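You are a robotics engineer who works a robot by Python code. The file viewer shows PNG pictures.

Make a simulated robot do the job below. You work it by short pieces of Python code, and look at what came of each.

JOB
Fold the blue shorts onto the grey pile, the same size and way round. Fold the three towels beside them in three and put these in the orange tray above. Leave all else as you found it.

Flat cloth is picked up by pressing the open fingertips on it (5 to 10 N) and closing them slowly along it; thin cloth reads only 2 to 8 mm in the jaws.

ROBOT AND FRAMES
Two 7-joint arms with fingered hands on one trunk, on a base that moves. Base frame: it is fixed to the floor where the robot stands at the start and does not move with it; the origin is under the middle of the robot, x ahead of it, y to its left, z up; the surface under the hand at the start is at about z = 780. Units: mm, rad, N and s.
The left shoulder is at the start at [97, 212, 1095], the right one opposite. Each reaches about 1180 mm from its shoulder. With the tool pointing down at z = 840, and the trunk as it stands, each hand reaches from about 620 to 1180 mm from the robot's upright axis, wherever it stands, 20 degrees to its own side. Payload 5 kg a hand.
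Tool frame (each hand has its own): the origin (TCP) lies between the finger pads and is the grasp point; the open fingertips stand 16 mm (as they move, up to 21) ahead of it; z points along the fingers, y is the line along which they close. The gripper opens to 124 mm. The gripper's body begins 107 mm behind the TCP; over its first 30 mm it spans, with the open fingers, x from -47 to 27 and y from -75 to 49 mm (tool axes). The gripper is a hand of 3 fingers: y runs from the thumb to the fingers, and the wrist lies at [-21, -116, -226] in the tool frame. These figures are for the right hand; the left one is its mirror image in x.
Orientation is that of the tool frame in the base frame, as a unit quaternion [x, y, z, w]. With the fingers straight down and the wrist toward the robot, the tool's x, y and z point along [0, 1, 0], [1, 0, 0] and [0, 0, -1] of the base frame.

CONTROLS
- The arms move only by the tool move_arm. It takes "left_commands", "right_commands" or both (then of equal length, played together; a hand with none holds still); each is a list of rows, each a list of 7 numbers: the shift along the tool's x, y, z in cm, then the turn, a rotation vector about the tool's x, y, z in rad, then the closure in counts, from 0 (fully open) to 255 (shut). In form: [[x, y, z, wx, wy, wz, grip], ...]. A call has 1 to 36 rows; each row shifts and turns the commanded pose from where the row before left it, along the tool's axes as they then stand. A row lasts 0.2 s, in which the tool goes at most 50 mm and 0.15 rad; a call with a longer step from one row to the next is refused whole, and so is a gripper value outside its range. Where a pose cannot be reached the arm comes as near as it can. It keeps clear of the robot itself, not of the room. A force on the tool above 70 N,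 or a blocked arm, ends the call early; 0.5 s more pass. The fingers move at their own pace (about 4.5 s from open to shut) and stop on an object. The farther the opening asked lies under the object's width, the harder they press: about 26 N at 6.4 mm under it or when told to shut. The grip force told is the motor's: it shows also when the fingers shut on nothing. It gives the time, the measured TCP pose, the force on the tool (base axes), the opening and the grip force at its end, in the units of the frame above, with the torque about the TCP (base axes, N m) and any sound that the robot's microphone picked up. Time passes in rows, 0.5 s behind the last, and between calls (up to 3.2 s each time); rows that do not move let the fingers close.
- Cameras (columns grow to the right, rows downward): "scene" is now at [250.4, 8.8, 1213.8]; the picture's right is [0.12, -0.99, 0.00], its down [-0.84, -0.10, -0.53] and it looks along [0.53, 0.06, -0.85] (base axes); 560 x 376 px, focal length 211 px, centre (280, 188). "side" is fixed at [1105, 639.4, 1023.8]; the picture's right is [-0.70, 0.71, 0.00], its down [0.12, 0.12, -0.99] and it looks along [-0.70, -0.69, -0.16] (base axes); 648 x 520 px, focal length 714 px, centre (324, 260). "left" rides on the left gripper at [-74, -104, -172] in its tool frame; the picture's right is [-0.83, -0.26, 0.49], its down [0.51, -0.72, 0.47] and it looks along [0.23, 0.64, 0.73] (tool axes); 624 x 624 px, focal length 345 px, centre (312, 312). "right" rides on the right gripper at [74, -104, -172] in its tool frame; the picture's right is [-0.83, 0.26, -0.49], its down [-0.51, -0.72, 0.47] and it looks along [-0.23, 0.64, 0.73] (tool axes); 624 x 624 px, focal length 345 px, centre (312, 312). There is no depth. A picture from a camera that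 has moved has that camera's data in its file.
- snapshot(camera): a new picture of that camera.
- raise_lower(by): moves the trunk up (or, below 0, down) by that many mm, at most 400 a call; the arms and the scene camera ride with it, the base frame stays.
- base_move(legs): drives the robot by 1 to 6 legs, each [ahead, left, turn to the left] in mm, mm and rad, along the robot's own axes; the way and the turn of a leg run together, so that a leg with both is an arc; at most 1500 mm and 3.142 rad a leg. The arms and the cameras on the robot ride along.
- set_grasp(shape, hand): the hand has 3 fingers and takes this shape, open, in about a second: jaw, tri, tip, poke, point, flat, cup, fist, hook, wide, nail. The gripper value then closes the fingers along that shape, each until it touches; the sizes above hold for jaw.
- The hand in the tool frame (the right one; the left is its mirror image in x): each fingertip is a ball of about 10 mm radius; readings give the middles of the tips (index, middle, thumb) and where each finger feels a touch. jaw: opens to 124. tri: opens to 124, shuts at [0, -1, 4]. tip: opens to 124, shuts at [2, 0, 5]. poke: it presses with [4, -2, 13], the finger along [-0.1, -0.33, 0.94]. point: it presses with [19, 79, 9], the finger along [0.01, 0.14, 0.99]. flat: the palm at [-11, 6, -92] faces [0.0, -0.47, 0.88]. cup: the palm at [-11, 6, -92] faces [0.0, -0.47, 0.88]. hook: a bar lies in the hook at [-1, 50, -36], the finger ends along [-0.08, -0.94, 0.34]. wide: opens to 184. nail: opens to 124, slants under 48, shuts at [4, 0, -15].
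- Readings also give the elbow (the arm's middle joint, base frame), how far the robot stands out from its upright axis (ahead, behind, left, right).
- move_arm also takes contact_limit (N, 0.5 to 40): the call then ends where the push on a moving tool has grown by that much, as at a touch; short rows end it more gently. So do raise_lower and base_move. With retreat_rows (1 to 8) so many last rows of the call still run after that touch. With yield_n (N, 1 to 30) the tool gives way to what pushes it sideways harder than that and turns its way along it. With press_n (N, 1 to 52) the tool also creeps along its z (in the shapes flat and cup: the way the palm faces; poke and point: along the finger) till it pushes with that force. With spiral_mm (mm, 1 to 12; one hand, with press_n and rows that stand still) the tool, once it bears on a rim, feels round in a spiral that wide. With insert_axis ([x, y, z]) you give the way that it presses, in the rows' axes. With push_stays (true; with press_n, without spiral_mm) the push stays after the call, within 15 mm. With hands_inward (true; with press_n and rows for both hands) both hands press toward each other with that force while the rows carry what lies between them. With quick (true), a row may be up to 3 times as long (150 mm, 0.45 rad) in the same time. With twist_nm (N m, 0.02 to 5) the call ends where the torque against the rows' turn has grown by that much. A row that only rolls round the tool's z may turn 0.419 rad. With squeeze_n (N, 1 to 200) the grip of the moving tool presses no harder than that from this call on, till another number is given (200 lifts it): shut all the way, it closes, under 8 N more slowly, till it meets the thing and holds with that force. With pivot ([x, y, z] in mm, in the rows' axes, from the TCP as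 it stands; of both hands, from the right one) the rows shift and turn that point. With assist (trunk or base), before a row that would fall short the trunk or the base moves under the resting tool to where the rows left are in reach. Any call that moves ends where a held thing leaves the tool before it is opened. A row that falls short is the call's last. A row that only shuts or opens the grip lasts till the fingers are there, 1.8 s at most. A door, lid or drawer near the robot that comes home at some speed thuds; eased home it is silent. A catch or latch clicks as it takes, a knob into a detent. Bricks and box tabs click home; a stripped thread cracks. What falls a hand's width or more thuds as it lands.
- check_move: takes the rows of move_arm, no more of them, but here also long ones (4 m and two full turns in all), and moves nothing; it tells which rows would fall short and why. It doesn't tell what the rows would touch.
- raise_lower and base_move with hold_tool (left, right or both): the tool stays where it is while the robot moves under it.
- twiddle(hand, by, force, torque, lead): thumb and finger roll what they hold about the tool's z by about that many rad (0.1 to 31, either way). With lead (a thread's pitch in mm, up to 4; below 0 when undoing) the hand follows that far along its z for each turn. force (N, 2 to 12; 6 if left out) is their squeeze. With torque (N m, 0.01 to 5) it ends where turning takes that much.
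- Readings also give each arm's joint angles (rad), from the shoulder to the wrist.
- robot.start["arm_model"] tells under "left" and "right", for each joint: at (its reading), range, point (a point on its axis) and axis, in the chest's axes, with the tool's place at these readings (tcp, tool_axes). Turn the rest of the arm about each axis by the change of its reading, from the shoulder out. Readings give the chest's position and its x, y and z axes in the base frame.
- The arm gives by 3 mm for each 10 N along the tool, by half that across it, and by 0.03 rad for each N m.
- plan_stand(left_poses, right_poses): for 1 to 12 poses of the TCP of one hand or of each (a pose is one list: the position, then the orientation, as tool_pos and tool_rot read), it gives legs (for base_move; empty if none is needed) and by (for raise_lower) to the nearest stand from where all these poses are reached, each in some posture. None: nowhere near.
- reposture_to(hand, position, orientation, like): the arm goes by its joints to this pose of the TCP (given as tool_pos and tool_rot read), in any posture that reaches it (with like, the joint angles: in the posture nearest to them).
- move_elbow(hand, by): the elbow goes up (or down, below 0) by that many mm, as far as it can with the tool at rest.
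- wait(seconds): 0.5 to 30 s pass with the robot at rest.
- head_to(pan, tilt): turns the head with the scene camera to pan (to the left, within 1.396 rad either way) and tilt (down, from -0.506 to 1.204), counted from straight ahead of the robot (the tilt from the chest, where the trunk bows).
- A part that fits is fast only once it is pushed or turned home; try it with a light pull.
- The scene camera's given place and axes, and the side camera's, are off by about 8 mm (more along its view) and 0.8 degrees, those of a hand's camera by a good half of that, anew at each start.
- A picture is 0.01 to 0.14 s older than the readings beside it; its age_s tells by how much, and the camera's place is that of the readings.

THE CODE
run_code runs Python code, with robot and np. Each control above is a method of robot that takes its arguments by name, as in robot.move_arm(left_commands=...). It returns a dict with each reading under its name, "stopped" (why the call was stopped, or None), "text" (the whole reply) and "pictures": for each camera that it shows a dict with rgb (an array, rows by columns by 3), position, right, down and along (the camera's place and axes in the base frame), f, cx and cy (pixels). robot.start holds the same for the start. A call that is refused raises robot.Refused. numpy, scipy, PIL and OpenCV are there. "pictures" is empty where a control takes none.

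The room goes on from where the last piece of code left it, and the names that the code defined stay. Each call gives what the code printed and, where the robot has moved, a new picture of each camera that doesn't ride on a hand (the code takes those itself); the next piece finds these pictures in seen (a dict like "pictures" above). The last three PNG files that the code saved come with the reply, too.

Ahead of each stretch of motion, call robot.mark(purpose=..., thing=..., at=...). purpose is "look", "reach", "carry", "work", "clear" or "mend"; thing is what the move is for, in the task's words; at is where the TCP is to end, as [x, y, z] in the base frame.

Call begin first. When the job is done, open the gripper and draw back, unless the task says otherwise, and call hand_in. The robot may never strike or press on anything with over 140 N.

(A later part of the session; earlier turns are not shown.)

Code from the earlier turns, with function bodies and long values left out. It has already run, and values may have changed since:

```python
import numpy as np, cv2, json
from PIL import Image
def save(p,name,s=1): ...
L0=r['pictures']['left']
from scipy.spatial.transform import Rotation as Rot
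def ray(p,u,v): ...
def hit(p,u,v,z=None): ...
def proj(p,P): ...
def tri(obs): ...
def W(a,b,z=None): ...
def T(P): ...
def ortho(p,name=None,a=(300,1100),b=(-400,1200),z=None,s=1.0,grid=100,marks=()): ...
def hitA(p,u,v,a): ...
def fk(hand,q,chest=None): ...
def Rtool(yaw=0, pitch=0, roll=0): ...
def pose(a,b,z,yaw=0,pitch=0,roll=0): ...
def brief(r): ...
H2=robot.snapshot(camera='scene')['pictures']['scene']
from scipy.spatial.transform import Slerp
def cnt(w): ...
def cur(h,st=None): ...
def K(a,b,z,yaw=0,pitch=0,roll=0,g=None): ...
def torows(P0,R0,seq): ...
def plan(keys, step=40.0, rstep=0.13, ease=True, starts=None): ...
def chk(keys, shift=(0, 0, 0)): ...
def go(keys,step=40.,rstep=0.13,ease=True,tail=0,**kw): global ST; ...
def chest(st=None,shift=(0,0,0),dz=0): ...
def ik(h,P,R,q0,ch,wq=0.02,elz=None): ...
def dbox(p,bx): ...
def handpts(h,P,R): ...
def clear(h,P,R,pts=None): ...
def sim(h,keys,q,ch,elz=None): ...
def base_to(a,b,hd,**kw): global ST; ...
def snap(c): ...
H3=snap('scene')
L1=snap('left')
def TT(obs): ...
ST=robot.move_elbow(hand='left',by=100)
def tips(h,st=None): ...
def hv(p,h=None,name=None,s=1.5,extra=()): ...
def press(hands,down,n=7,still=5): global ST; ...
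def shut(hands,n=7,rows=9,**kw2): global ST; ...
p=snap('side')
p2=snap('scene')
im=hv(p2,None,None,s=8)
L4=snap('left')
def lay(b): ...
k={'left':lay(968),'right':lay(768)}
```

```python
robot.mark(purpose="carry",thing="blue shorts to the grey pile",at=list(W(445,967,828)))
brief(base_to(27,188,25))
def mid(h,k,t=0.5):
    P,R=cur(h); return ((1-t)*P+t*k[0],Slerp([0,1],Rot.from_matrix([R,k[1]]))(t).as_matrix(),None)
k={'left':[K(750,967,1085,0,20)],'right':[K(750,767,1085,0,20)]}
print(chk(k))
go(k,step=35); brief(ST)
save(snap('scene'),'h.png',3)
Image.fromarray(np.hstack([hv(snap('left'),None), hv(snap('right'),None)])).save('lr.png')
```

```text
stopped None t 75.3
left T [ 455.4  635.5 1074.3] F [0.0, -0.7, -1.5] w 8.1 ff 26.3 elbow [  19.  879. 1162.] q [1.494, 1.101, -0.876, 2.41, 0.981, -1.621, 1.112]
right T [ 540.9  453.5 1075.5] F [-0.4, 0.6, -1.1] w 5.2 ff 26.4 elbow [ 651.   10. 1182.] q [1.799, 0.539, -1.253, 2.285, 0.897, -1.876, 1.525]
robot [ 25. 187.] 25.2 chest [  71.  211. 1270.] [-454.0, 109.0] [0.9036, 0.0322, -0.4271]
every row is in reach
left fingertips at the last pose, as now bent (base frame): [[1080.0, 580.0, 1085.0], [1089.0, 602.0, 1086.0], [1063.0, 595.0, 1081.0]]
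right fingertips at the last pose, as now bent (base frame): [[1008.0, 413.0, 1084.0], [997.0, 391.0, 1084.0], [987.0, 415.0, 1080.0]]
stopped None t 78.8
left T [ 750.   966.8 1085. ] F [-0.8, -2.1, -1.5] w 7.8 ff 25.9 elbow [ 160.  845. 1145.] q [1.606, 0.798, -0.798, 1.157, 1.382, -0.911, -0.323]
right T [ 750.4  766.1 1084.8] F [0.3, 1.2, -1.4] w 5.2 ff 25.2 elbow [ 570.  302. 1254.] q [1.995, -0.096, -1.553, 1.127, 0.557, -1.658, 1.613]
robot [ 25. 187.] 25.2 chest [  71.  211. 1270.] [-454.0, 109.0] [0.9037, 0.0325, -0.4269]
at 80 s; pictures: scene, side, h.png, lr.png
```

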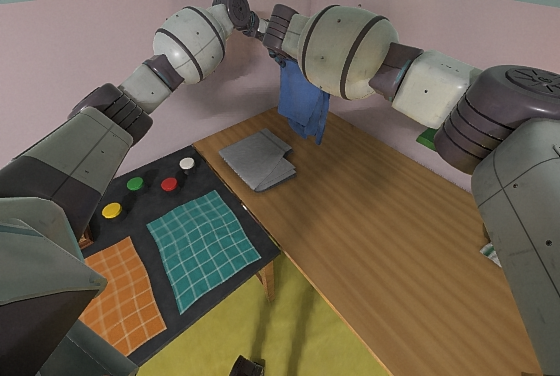

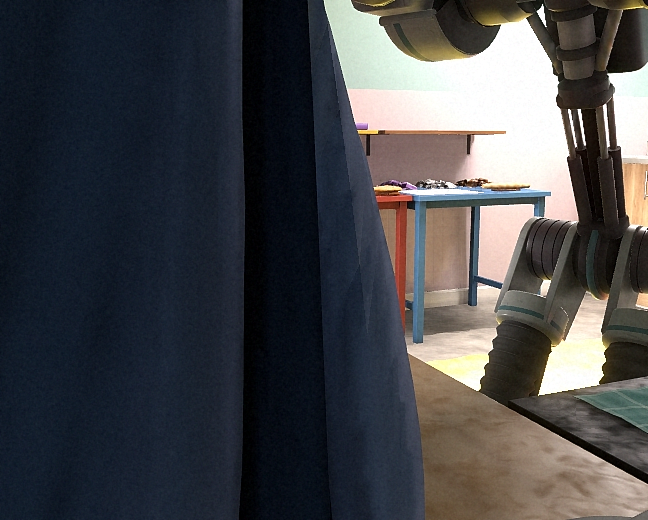

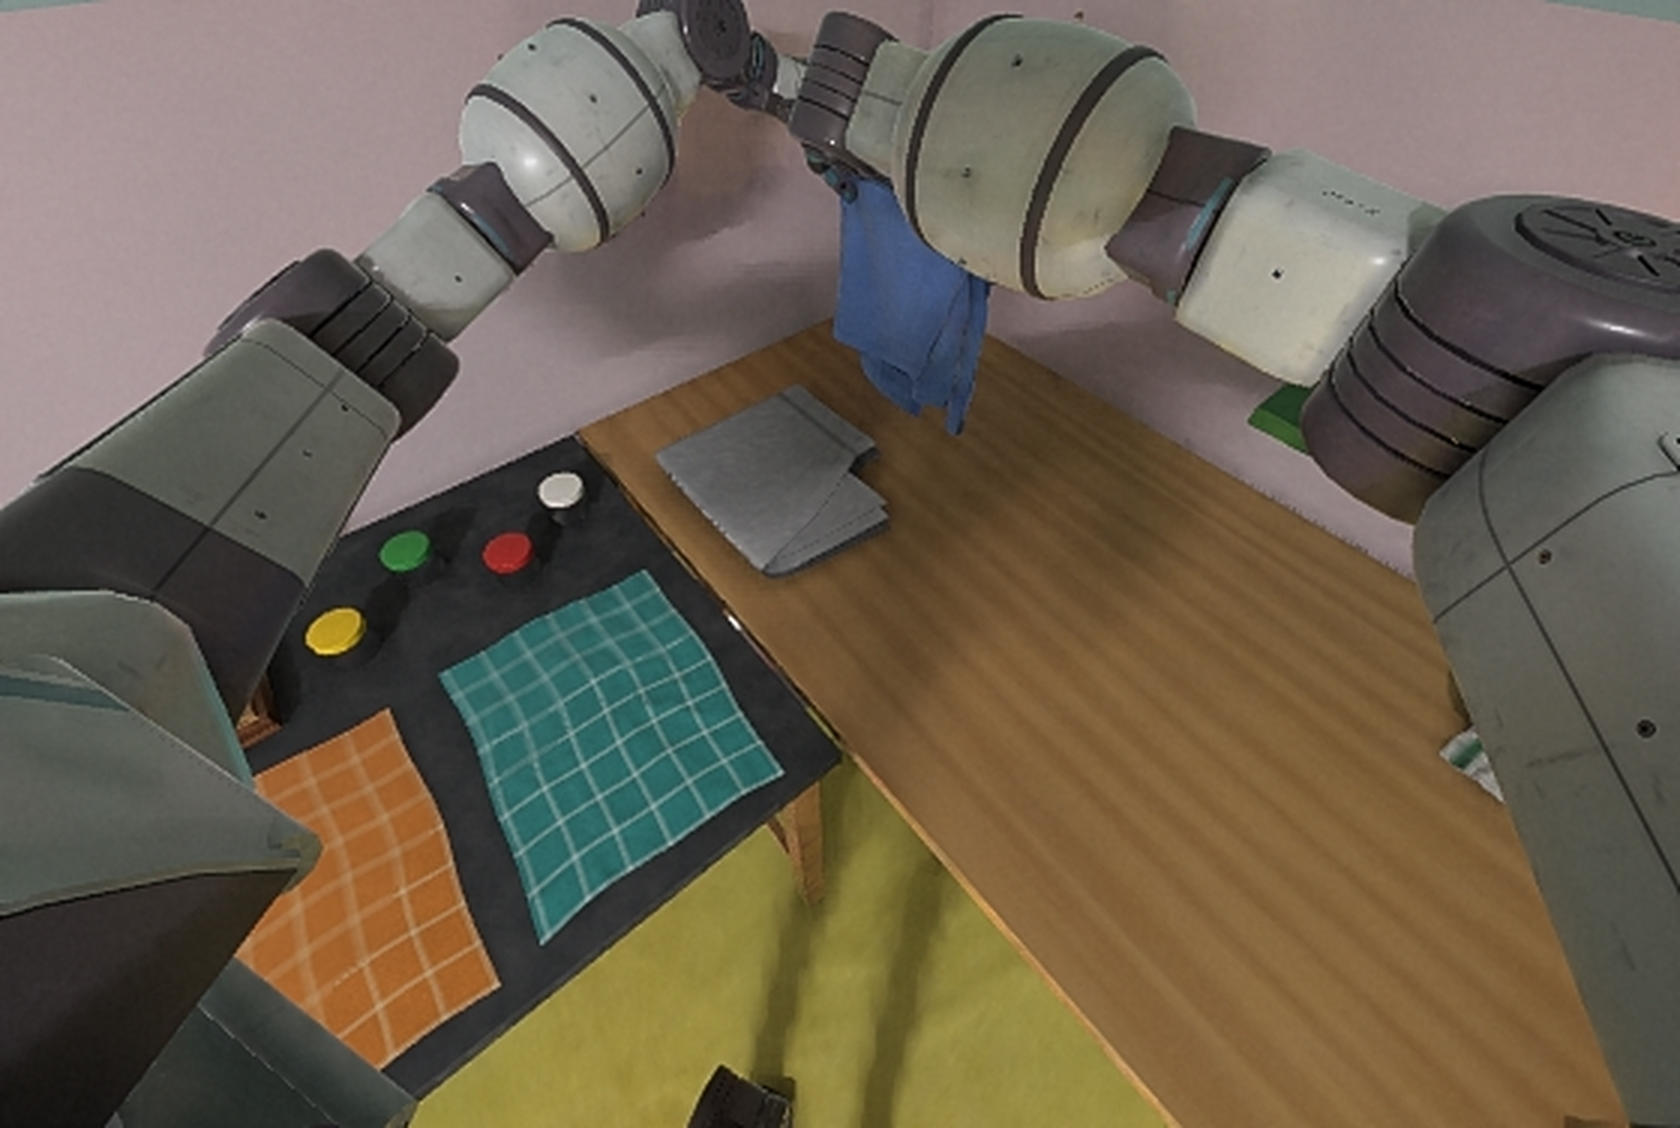

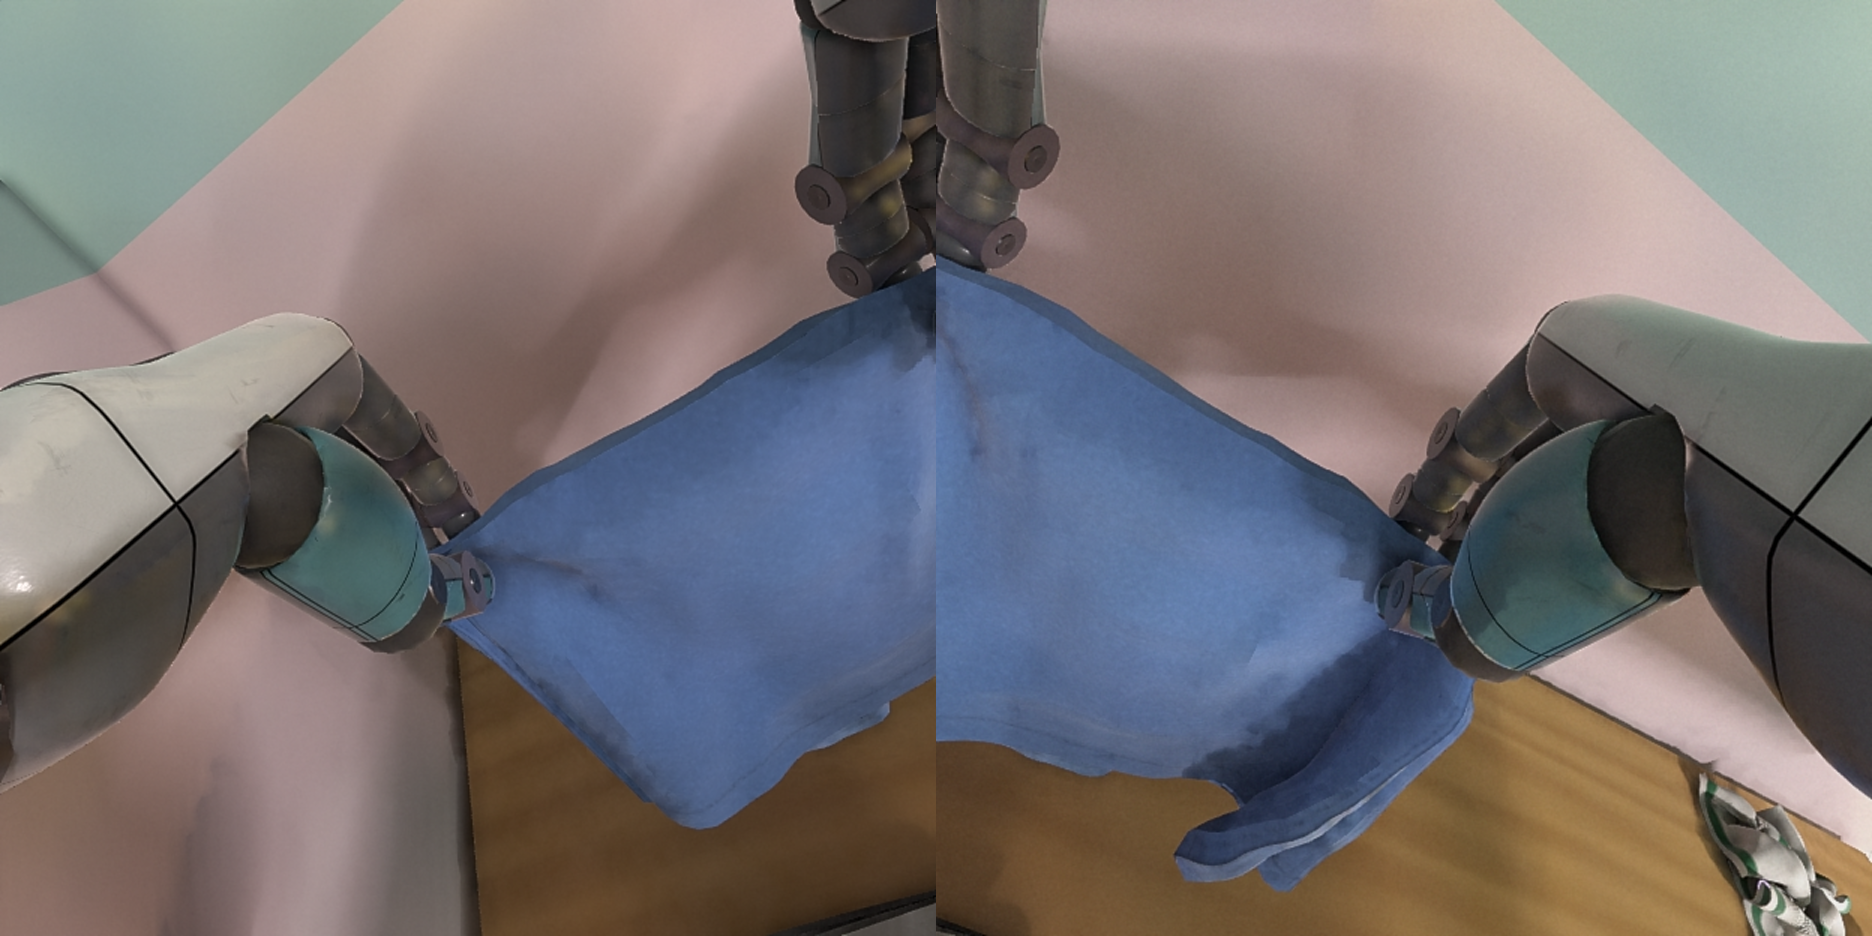

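```python
k={'left':[K(735,950,1050,0,21),K(700,952,1020,0,22)],'right':[K(735,750,1050,15,21),K(700,752,1020,28,22)]}
print(chk(k))
go(k,step=22); brief(ST)
im=hv(snap('scene'),None,None,s=6); Image.fromarray(im[200:1300,1100:2400]).save('h.png')
Image.fromarray(np.hstack([hv(snap('left'),None), hv(snap('right'),None)])).save('lr.png')
```

```text
every row is in reach
left fingertips at the last pose, as now bent (base frame): [[1028.0, 586.0, 1021.0], [1037.0, 607.0, 1022.0], [1011.0, 599.0, 1015.0]]
right fingertips at the last pose, as now bent (base frame): [[952.0, 427.0, 1020.0], [953.0, 402.0, 1020.0], [934.0, 417.0, 1015.0]]
stopped None t 83.2
left T [ 700.4  951.  1020.5] F [-0.6, -1.3, -1.4] w 7.8 ff 25.8 elbow [  88.  854. 1108.] q [1.414, 0.916, -0.761, 1.351, 1.389, -0.771, -0.265]
right T [ 699.8  752.  1020. ] F [0.6, 0.2, -1.2] w 4.8 ff 26.3 elbow [ 620.  209. 1220.] q [1.929, 0.124, -1.627, 1.51, 0.464, -1.34, 1.517]
robot [ 25. 187.] 25.2 chest [  71.  210. 1270.] [-454.0, 109.0] [0.9039, 0.0325, -0.4265]
at 84 s; pictures: scene, side, h.png, lr.png
```

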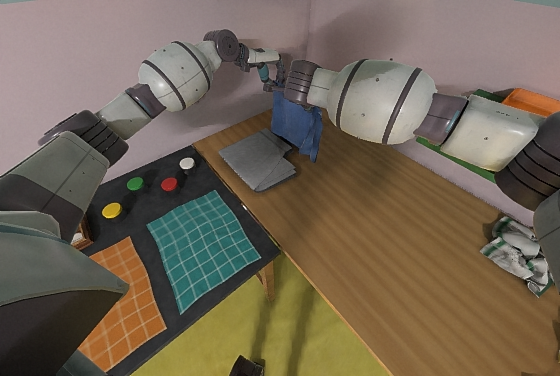

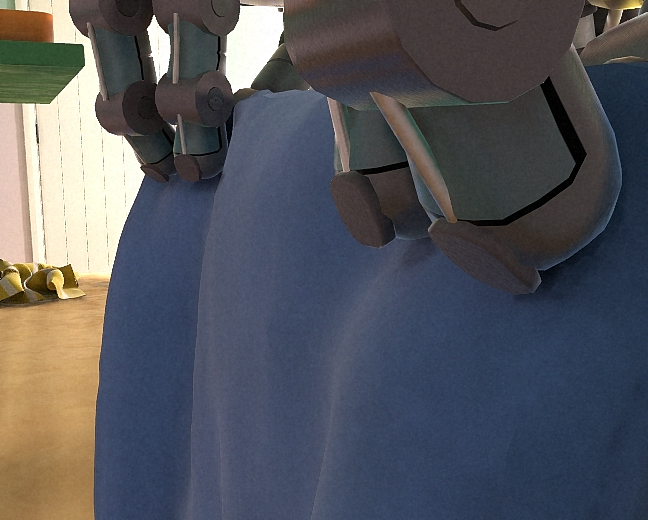

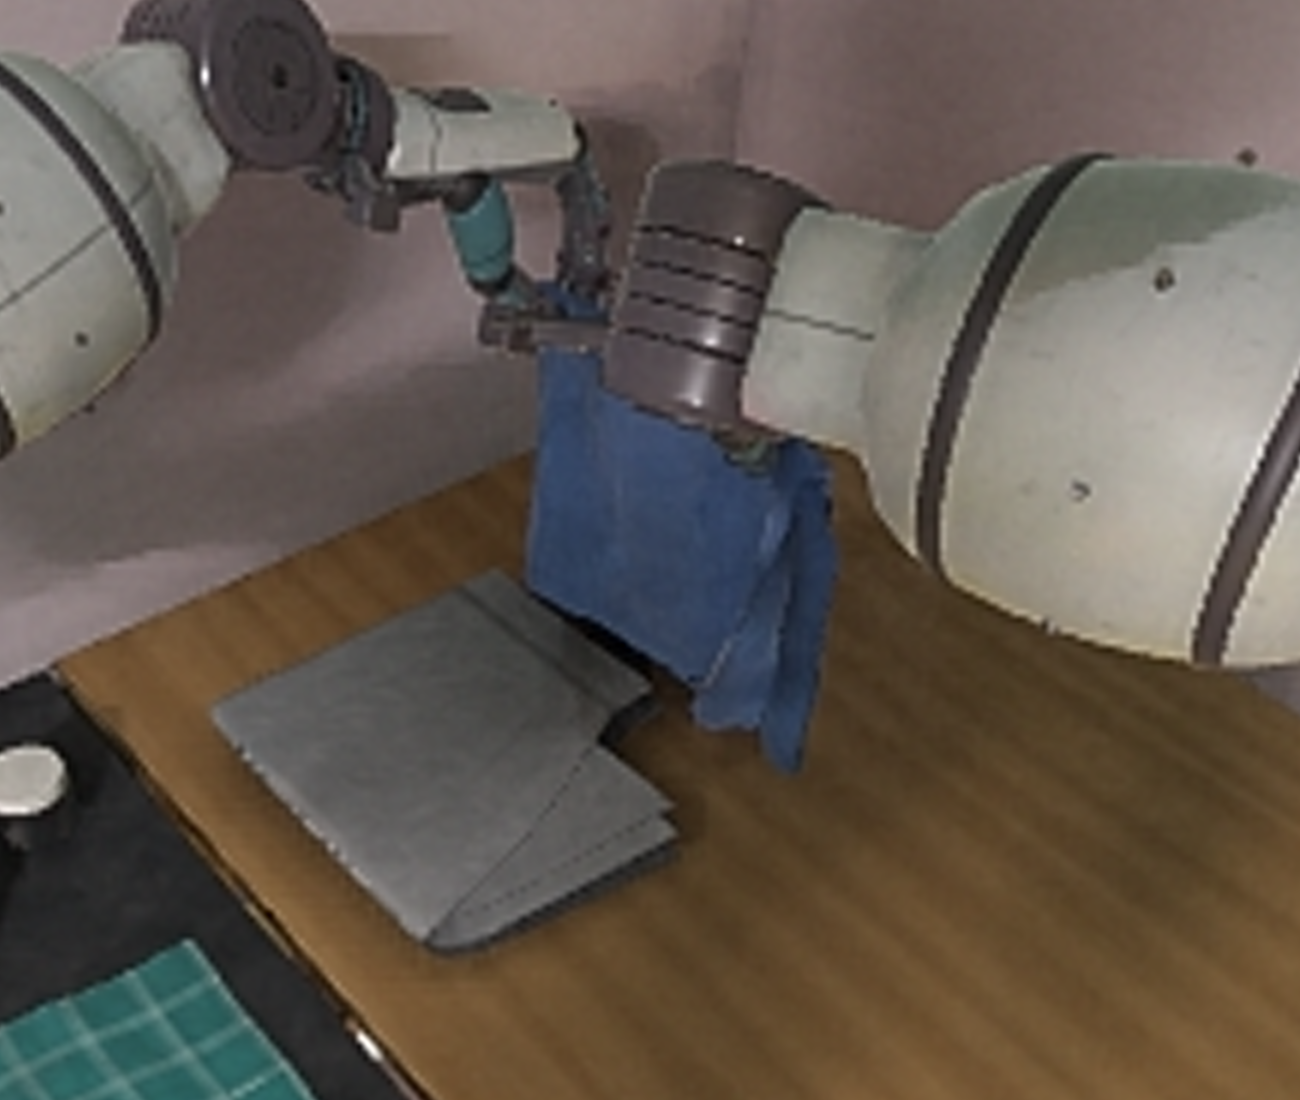

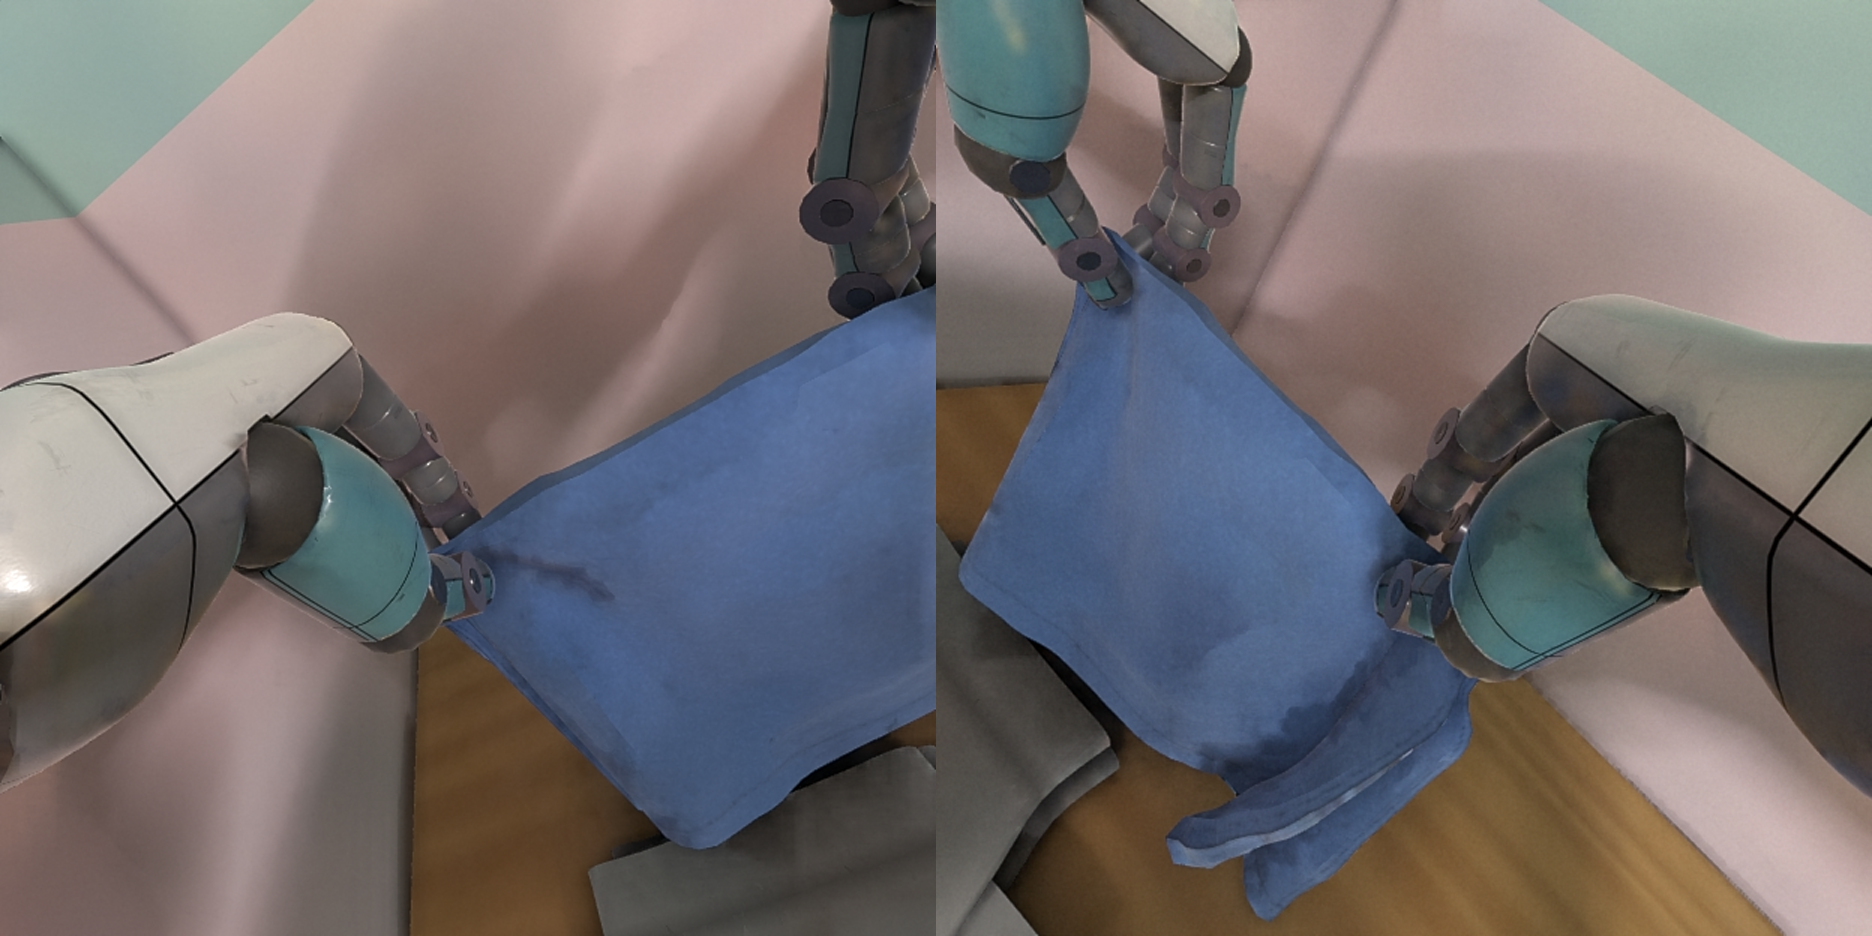

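```python
k={'left':[K(660,962,992,0,23),K(600,974,962,0,24),K(510,970,888,0,25),K(460,967,838,0,25)],
   'right':[K(660,763,992,28,23),K(600,775,962,28,24),K(510,771,888,22,25),K(460,768,838,15,25)]}
print(chk(k))
go(k,step=22); brief(ST)
p=snap('scene'); im=hv(p,None,None,s=6); Image.fromarray(im[400:1500,900:2200]).save('h.png')
ortho(p,'o1.png',a=(330,800),b=(620,1120),s=2,z=812,grid=50);
Image.fromarray(np.hstack([hv(snap('left'),None), hv(snap('right'),None)])).save('lr.png')
```

```text
every row is in reach
left fingertips at the last pose, as now bent (base frame): [[814.0, 695.0, 838.0], [823.0, 717.0, 839.0], [797.0, 709.0, 832.0]]
right fingertips at the last pose, as now bent (base frame): [[742.0, 533.0, 838.0], [735.0, 507.0, 837.0], [721.0, 529.0, 831.0]]
stopped None t 88.5
left T [460.  967.9 837.6] F [0.0, -2.1, -0.1] w 7.8 ff 26.2 elbow [-141.  846. 1119.] q [0.646, 1.283, -0.501, 1.611, 2.032, -0.33, -0.866]
right T [461.5 768.5 837.3] F [0.8, 0.1, 0.1] w 4.8 ff 25.5 elbow [ 473.  301. 1001.] q [1.419, -0.183, -1.606, 1.482, -0.093, -1.826, 1.681]
robot [ 25. 187.] 25.2 chest [  71.  211. 1270.] [-454.0, 109.0] [0.9037, 0.0325, -0.4268]
at 90 s; pictures: scene, side, h.png, o1.png, lr.png
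```

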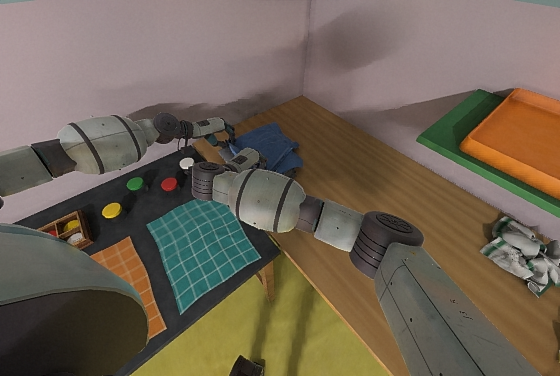

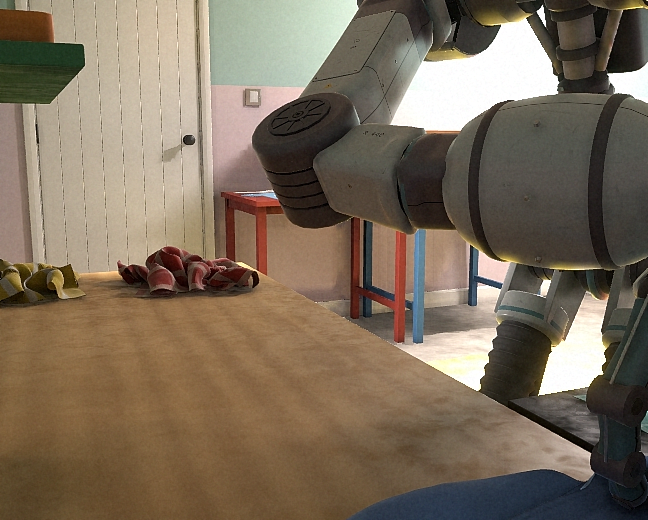

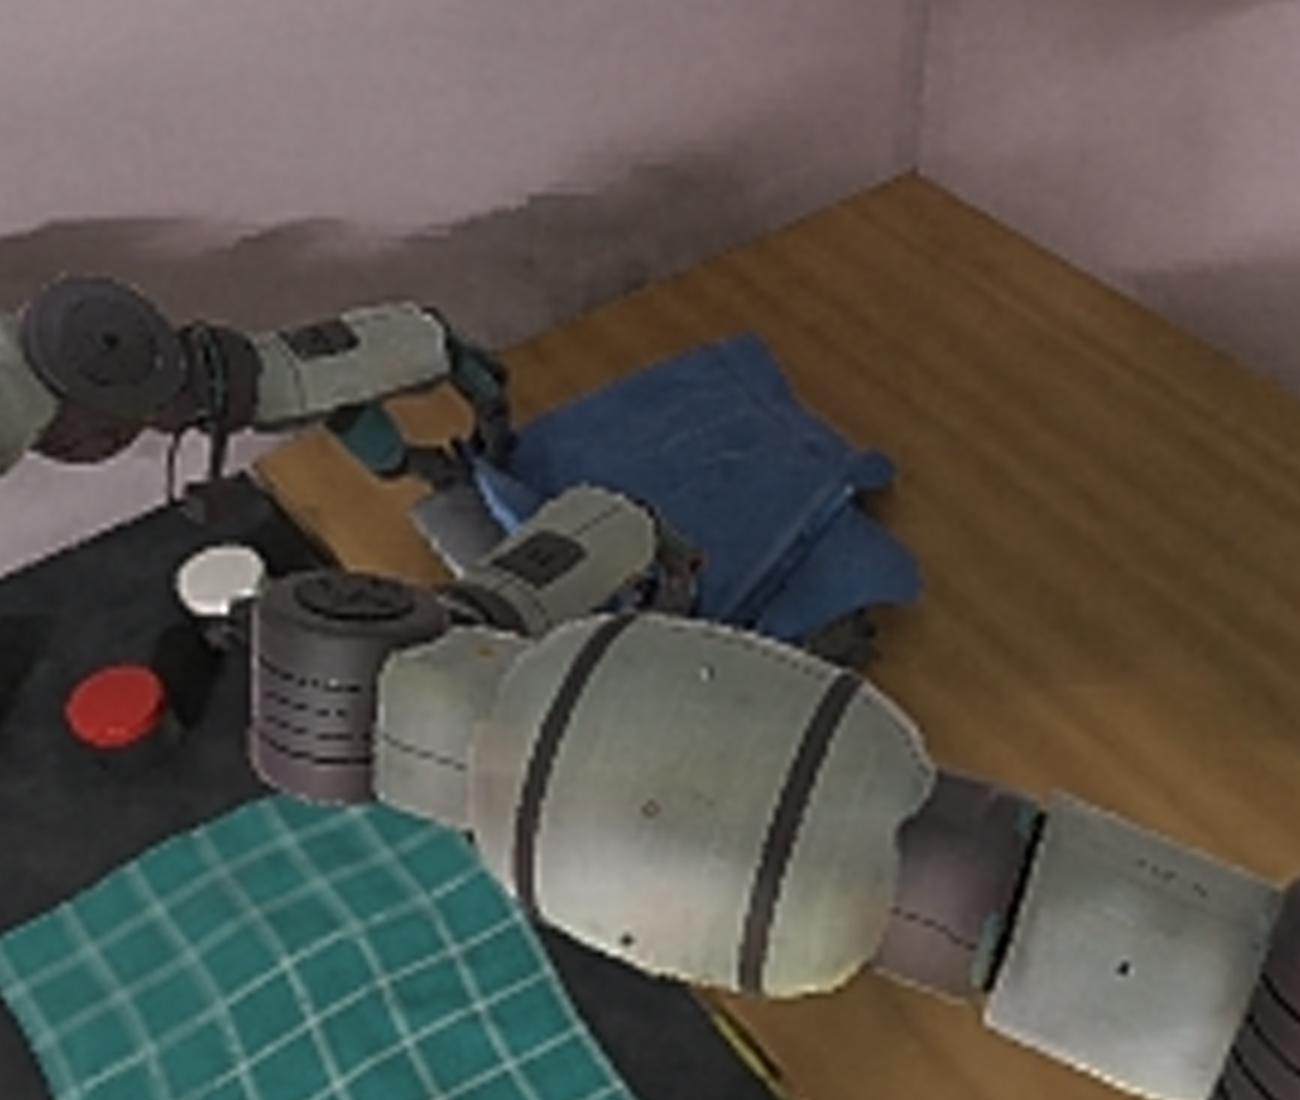

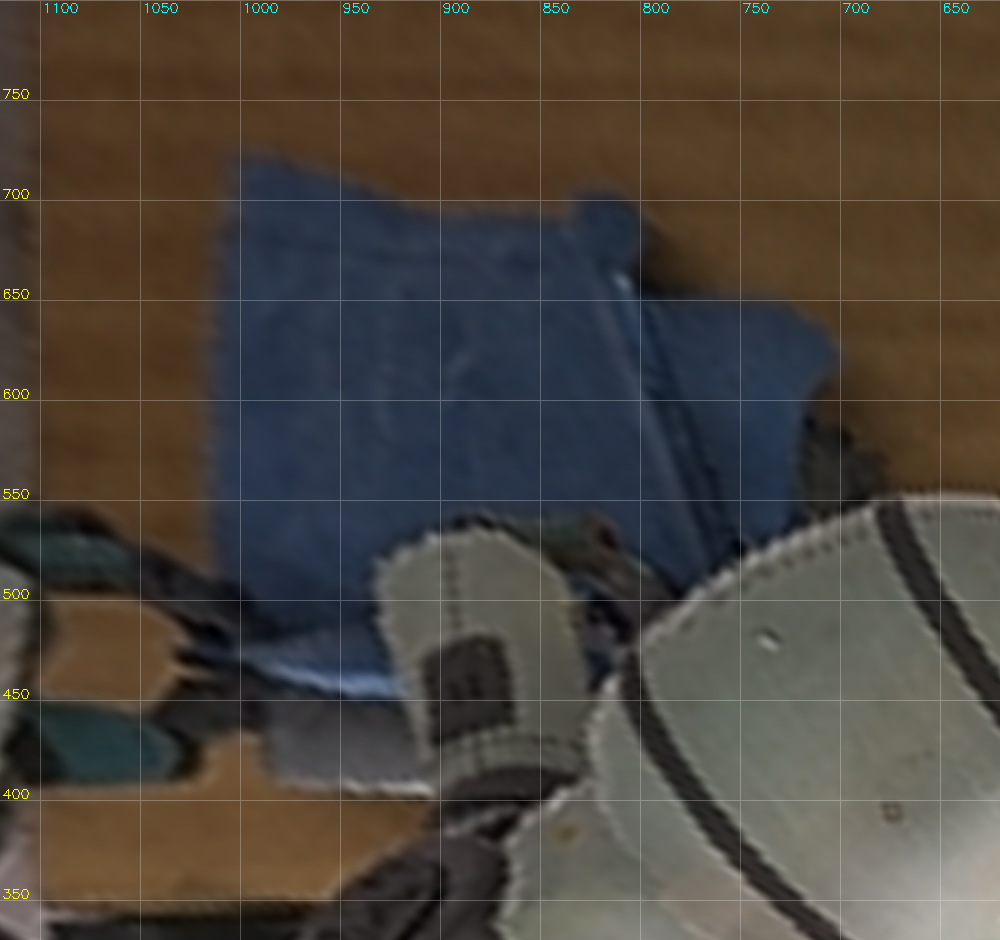

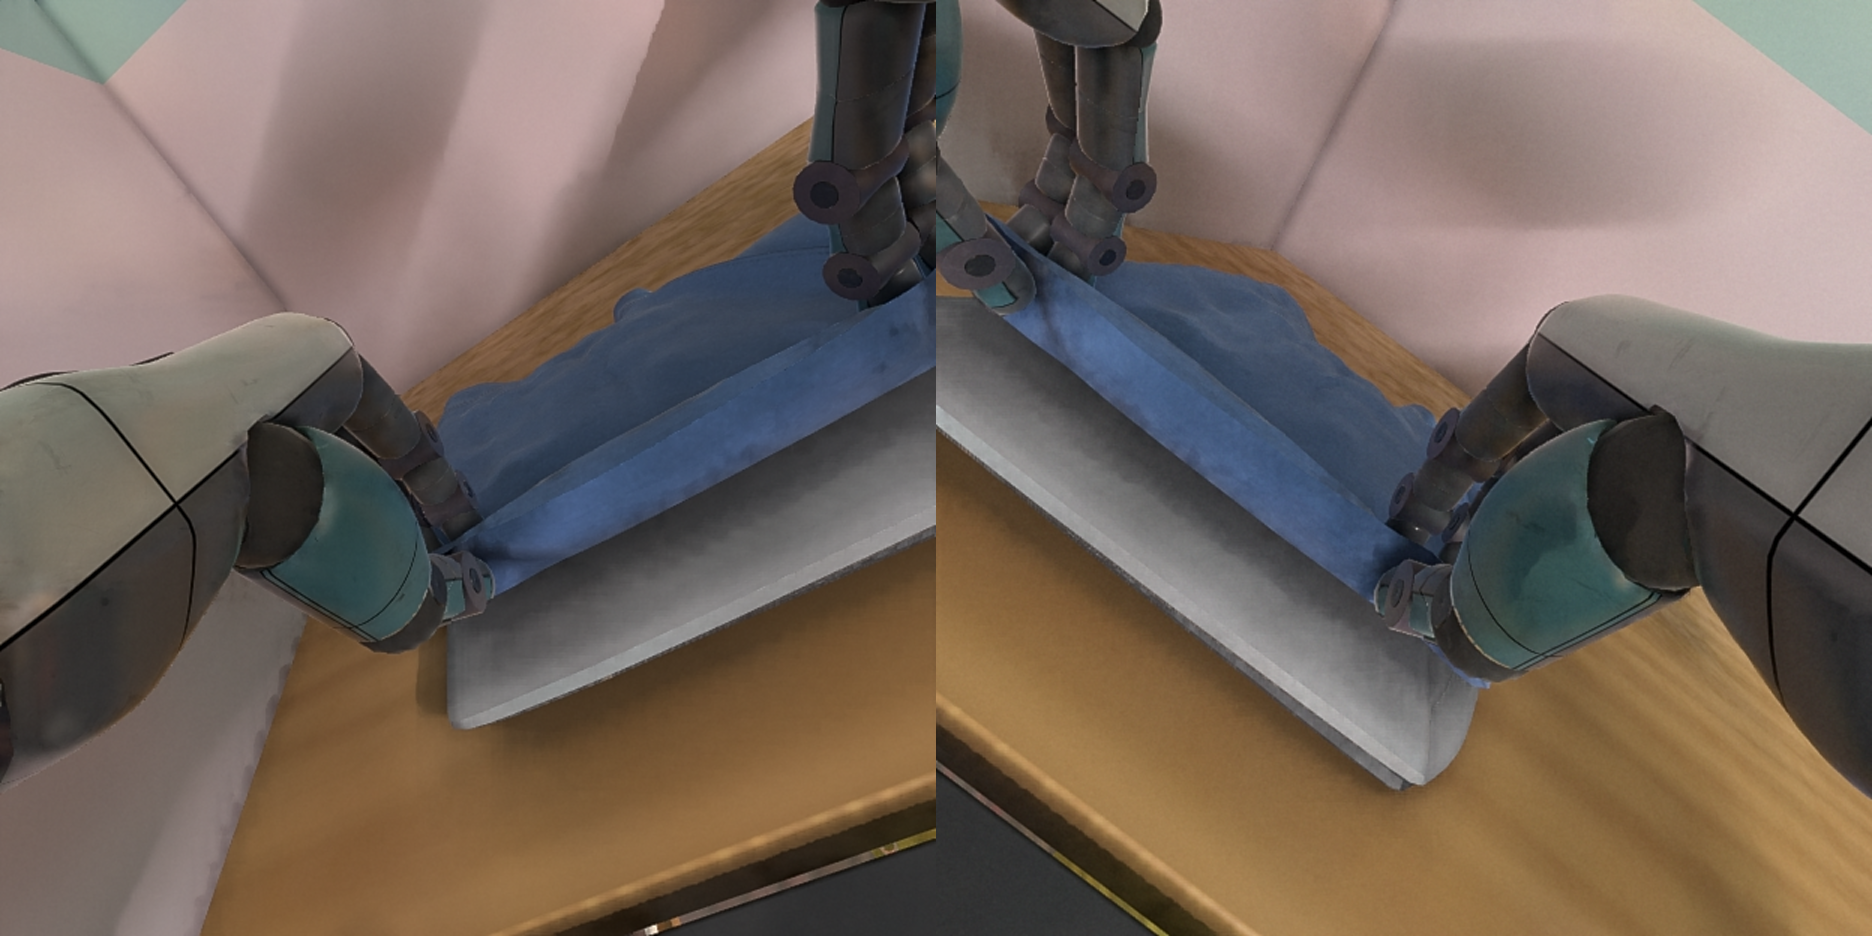

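```python
go({'left':[K(439,967,826,0,28)],'right':[K(439,768,826,8,28)]},step=12); brief(ST)
robot.mark(purpose="clear",thing="blue shorts on the grey pile",at=list(W(425,967,920)))
go({'left':[K(436,967,832,0,28,g=cnt(30)),K(430,967,845,0,28,g=cnt(55))],'right':[K(436,768,832,8,28,g=cnt(30)),K(430,768,845,8,28,g=cnt(55))]},step=5,ease=False,tail=2)
go({'left':[K(415,965,885,0,25),K(430,900,960,0,15)],'right':[K(415,765,885,8,25),K(450,640,950,10,15)]},step=30); brief(ST)
p=snap('scene'); im=hv(p,None,None,s=6); Image.fromarray(im[400:1500,900:2200]).save('h.png')
ortho(p,'o1.png',a=(330,800),b=(620,1120),s=2,z=815,grid=50);
Image.fromarray(np.hstack([hv(snap('left'),None), hv(snap('right'),None)])).save('lr.png')
```

```text
stopped None t 94.2
left T [438.9 967.  825.6] F [1.3, -1.5, 1.3] w 6.7 ff 26.8 elbow [-164.  831. 1097.] q [0.443, 1.243, -0.293, 1.614, 2.189, -0.333, -1.072]
right T [438.8 767.8 826.3] F [1.7, -0.6, 1.6] w 4.8 ff 26.3 elbow [431. 319. 977.] q [1.339, -0.257, -1.592, 1.401, -0.216, -1.923, 1.703]
robot [ 25. 187.] 25.2 chest [  72.  210. 1269.] [-454.0, 109.0] [0.9033, 0.0325, -0.4278]
stopped None t 99.0
left T [429.  899.6 960.4] F [0.1, -0.2, -0.2] w 54.0 ff 0.0 elbow [-173.  857. 1227.] q [0.534, 1.515, -0.297, 1.923, 1.56, -0.494, -0.141]
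right T [449.5 640.  950.3] F [-0.5, -0.5, -0.3] w 54.0 ff 0.0 elbow [339. 243. 865.] q [0.942, -0.204, -1.037, 1.925, -0.613, -2.009, 0.958]
robot [ 25. 187.] 25.2 chest [  71.  211. 1270.] [-454.0, 109.0] [0.9037, 0.0325, -0.4269]
at 99 s; pictures: scene, side, h.png, o1.png, lr.png
```

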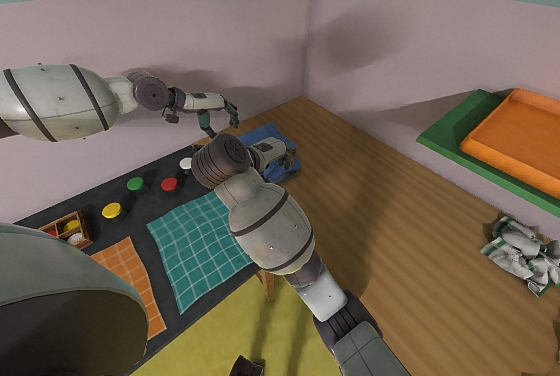

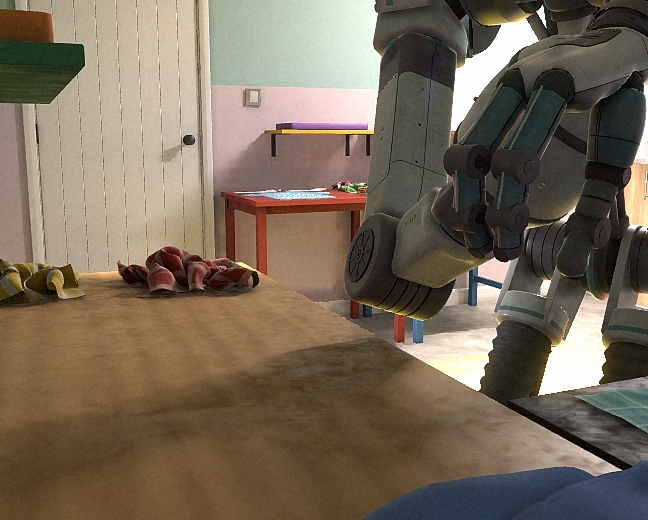

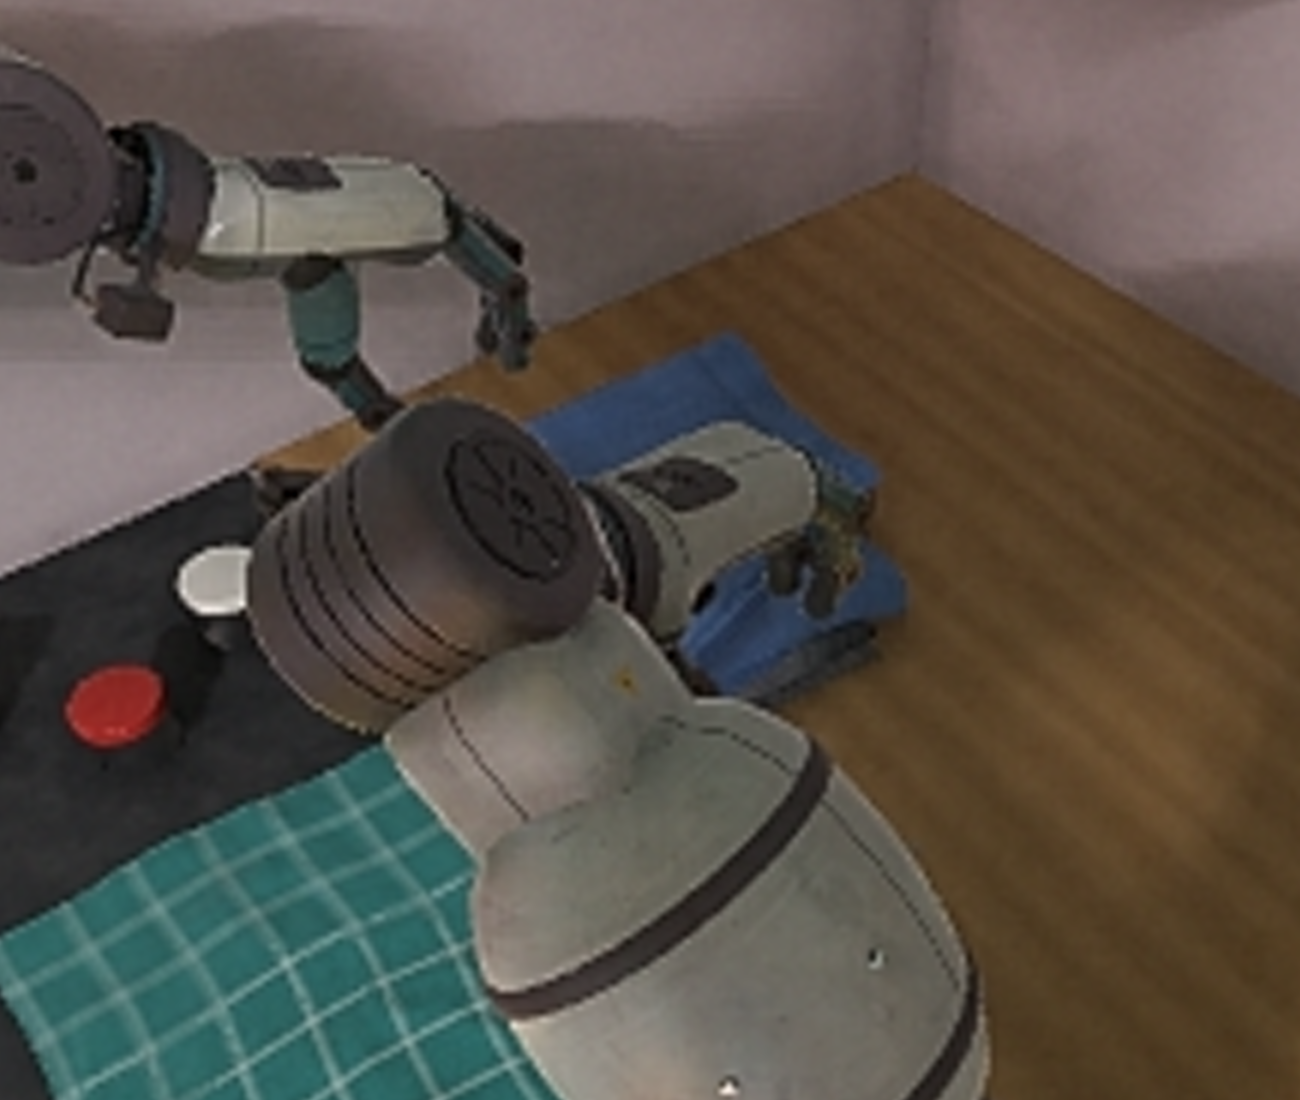

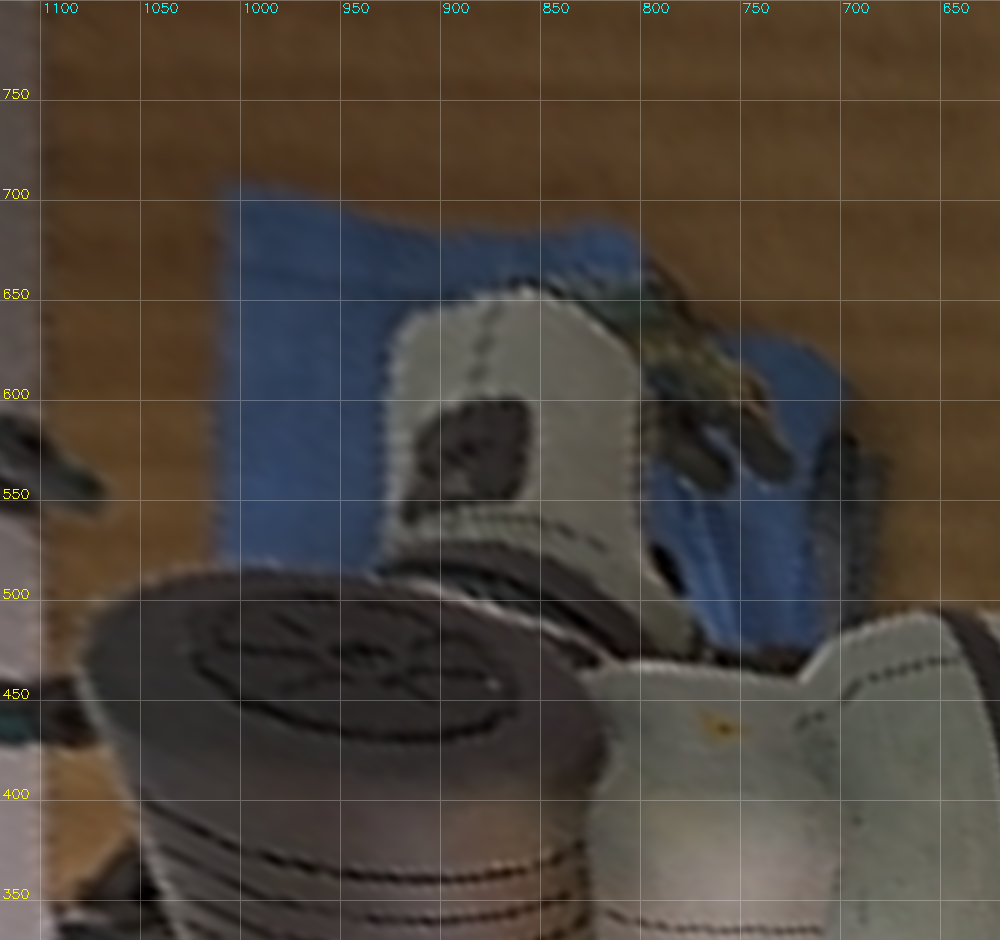

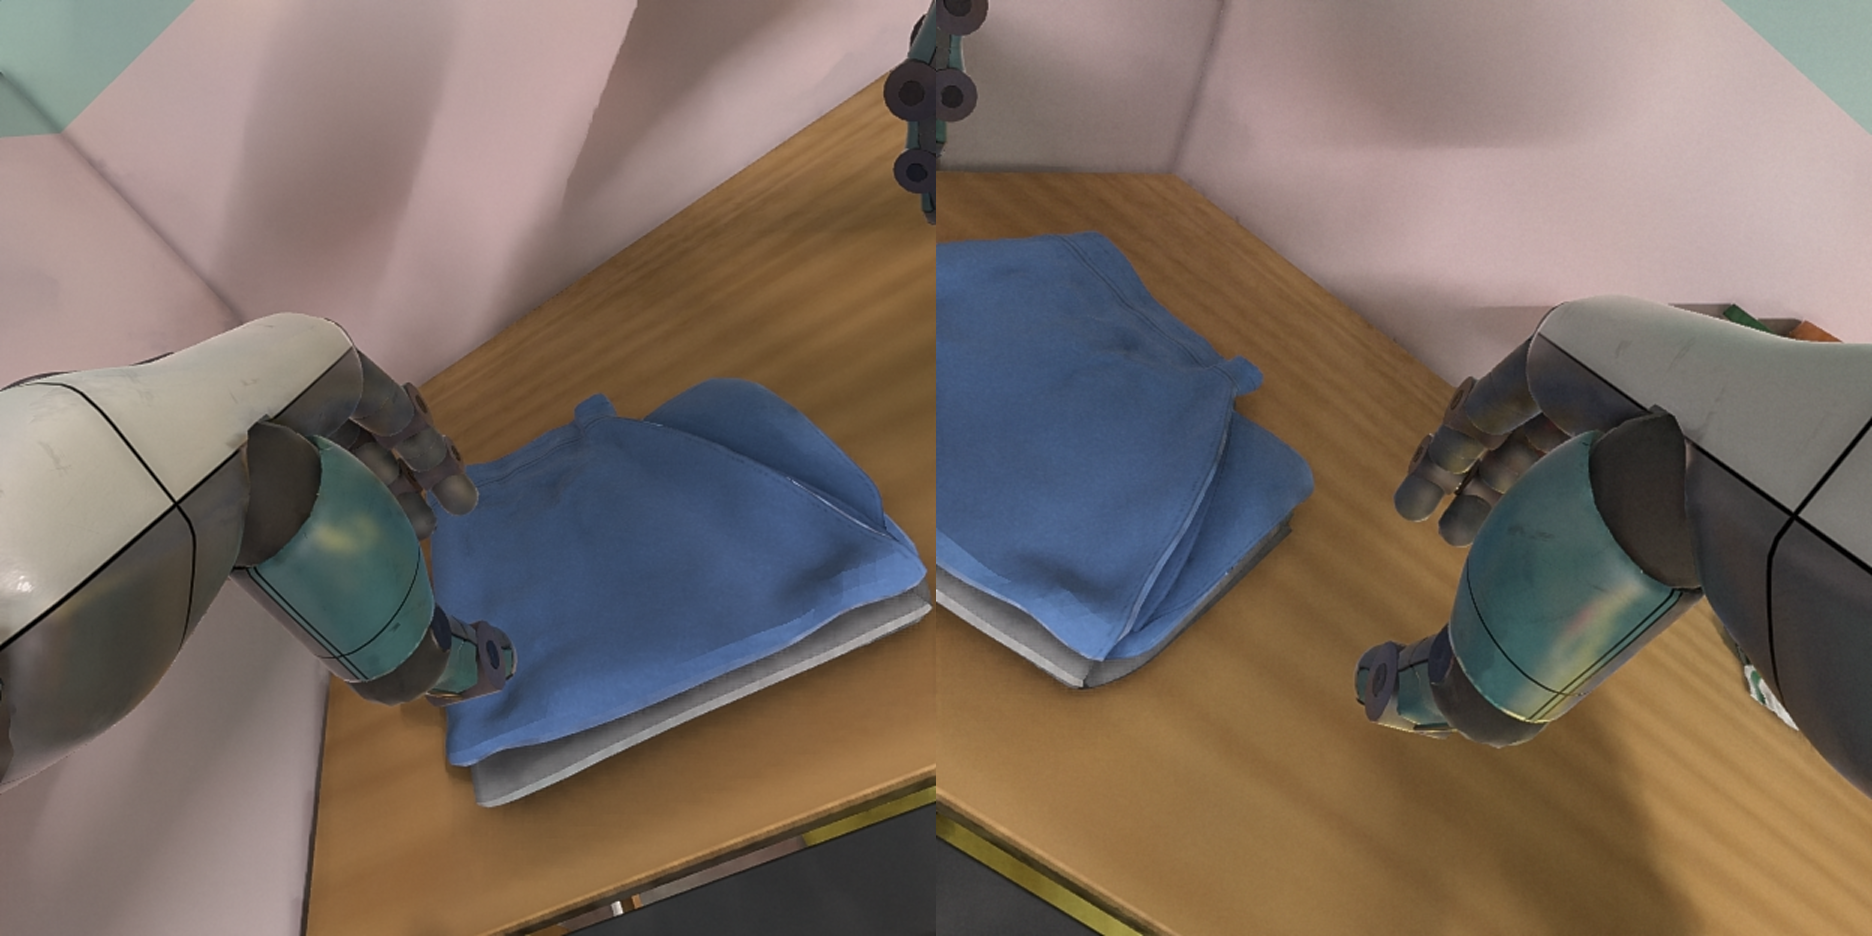

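```python
L5=snap('left');R5=snap('right');H5=snap('scene')
print('near R blue',TT([(L5,926/1.5,572/1.5),(R5,(1103-936)/1.5,660/1.5)]))
print('near R grey',TT([(L5,931/1.5,606/1.5),(R5,(1085-936)/1.5,686/1.5)]))
print('waist tab',TT([(L5,602/1.5,394/1.5),(R5,(1262-936)/1.5,375/1.5)]))
print('waist L',TT([(H5,(900+730)/6,(400+335)/6),(R5,(1097-936)/1.5,233/1.5)]))
i1=ortho(L5,None,a=(370,760),b=(650,1080),s=2,z=818,grid=50);i2=ortho(R5,None,a=(370,760),b=(650,1080),s=2,z=818,grid=50)
Image.fromarray(np.hstack([i1,i2])).save('o2.png')
```

```text
near R blue (array([425., 726., 812.]), [[np.float64(3.6), np.float64(3.6)], [np.float64(2.9), np.float64(-3.8)]])
near R grey (array([423., 727., 784.]), [[np.float64(3.4), np.float64(3.5)], [np.float64(2.8), np.float64(-3.7)]])
waist tab (array([690., 799., 821.]), [[np.float64(-0.4), np.float64(-0.7)], [np.float64(-0.6), np.float64(0.7)]])
waist L (array([682., 972., 840.]), [[np.float64(-0.1), np.float64(-0.3)], [np.float64(0.4), np.float64(1.4)]])
at 99 s; pictures: o2.png
```

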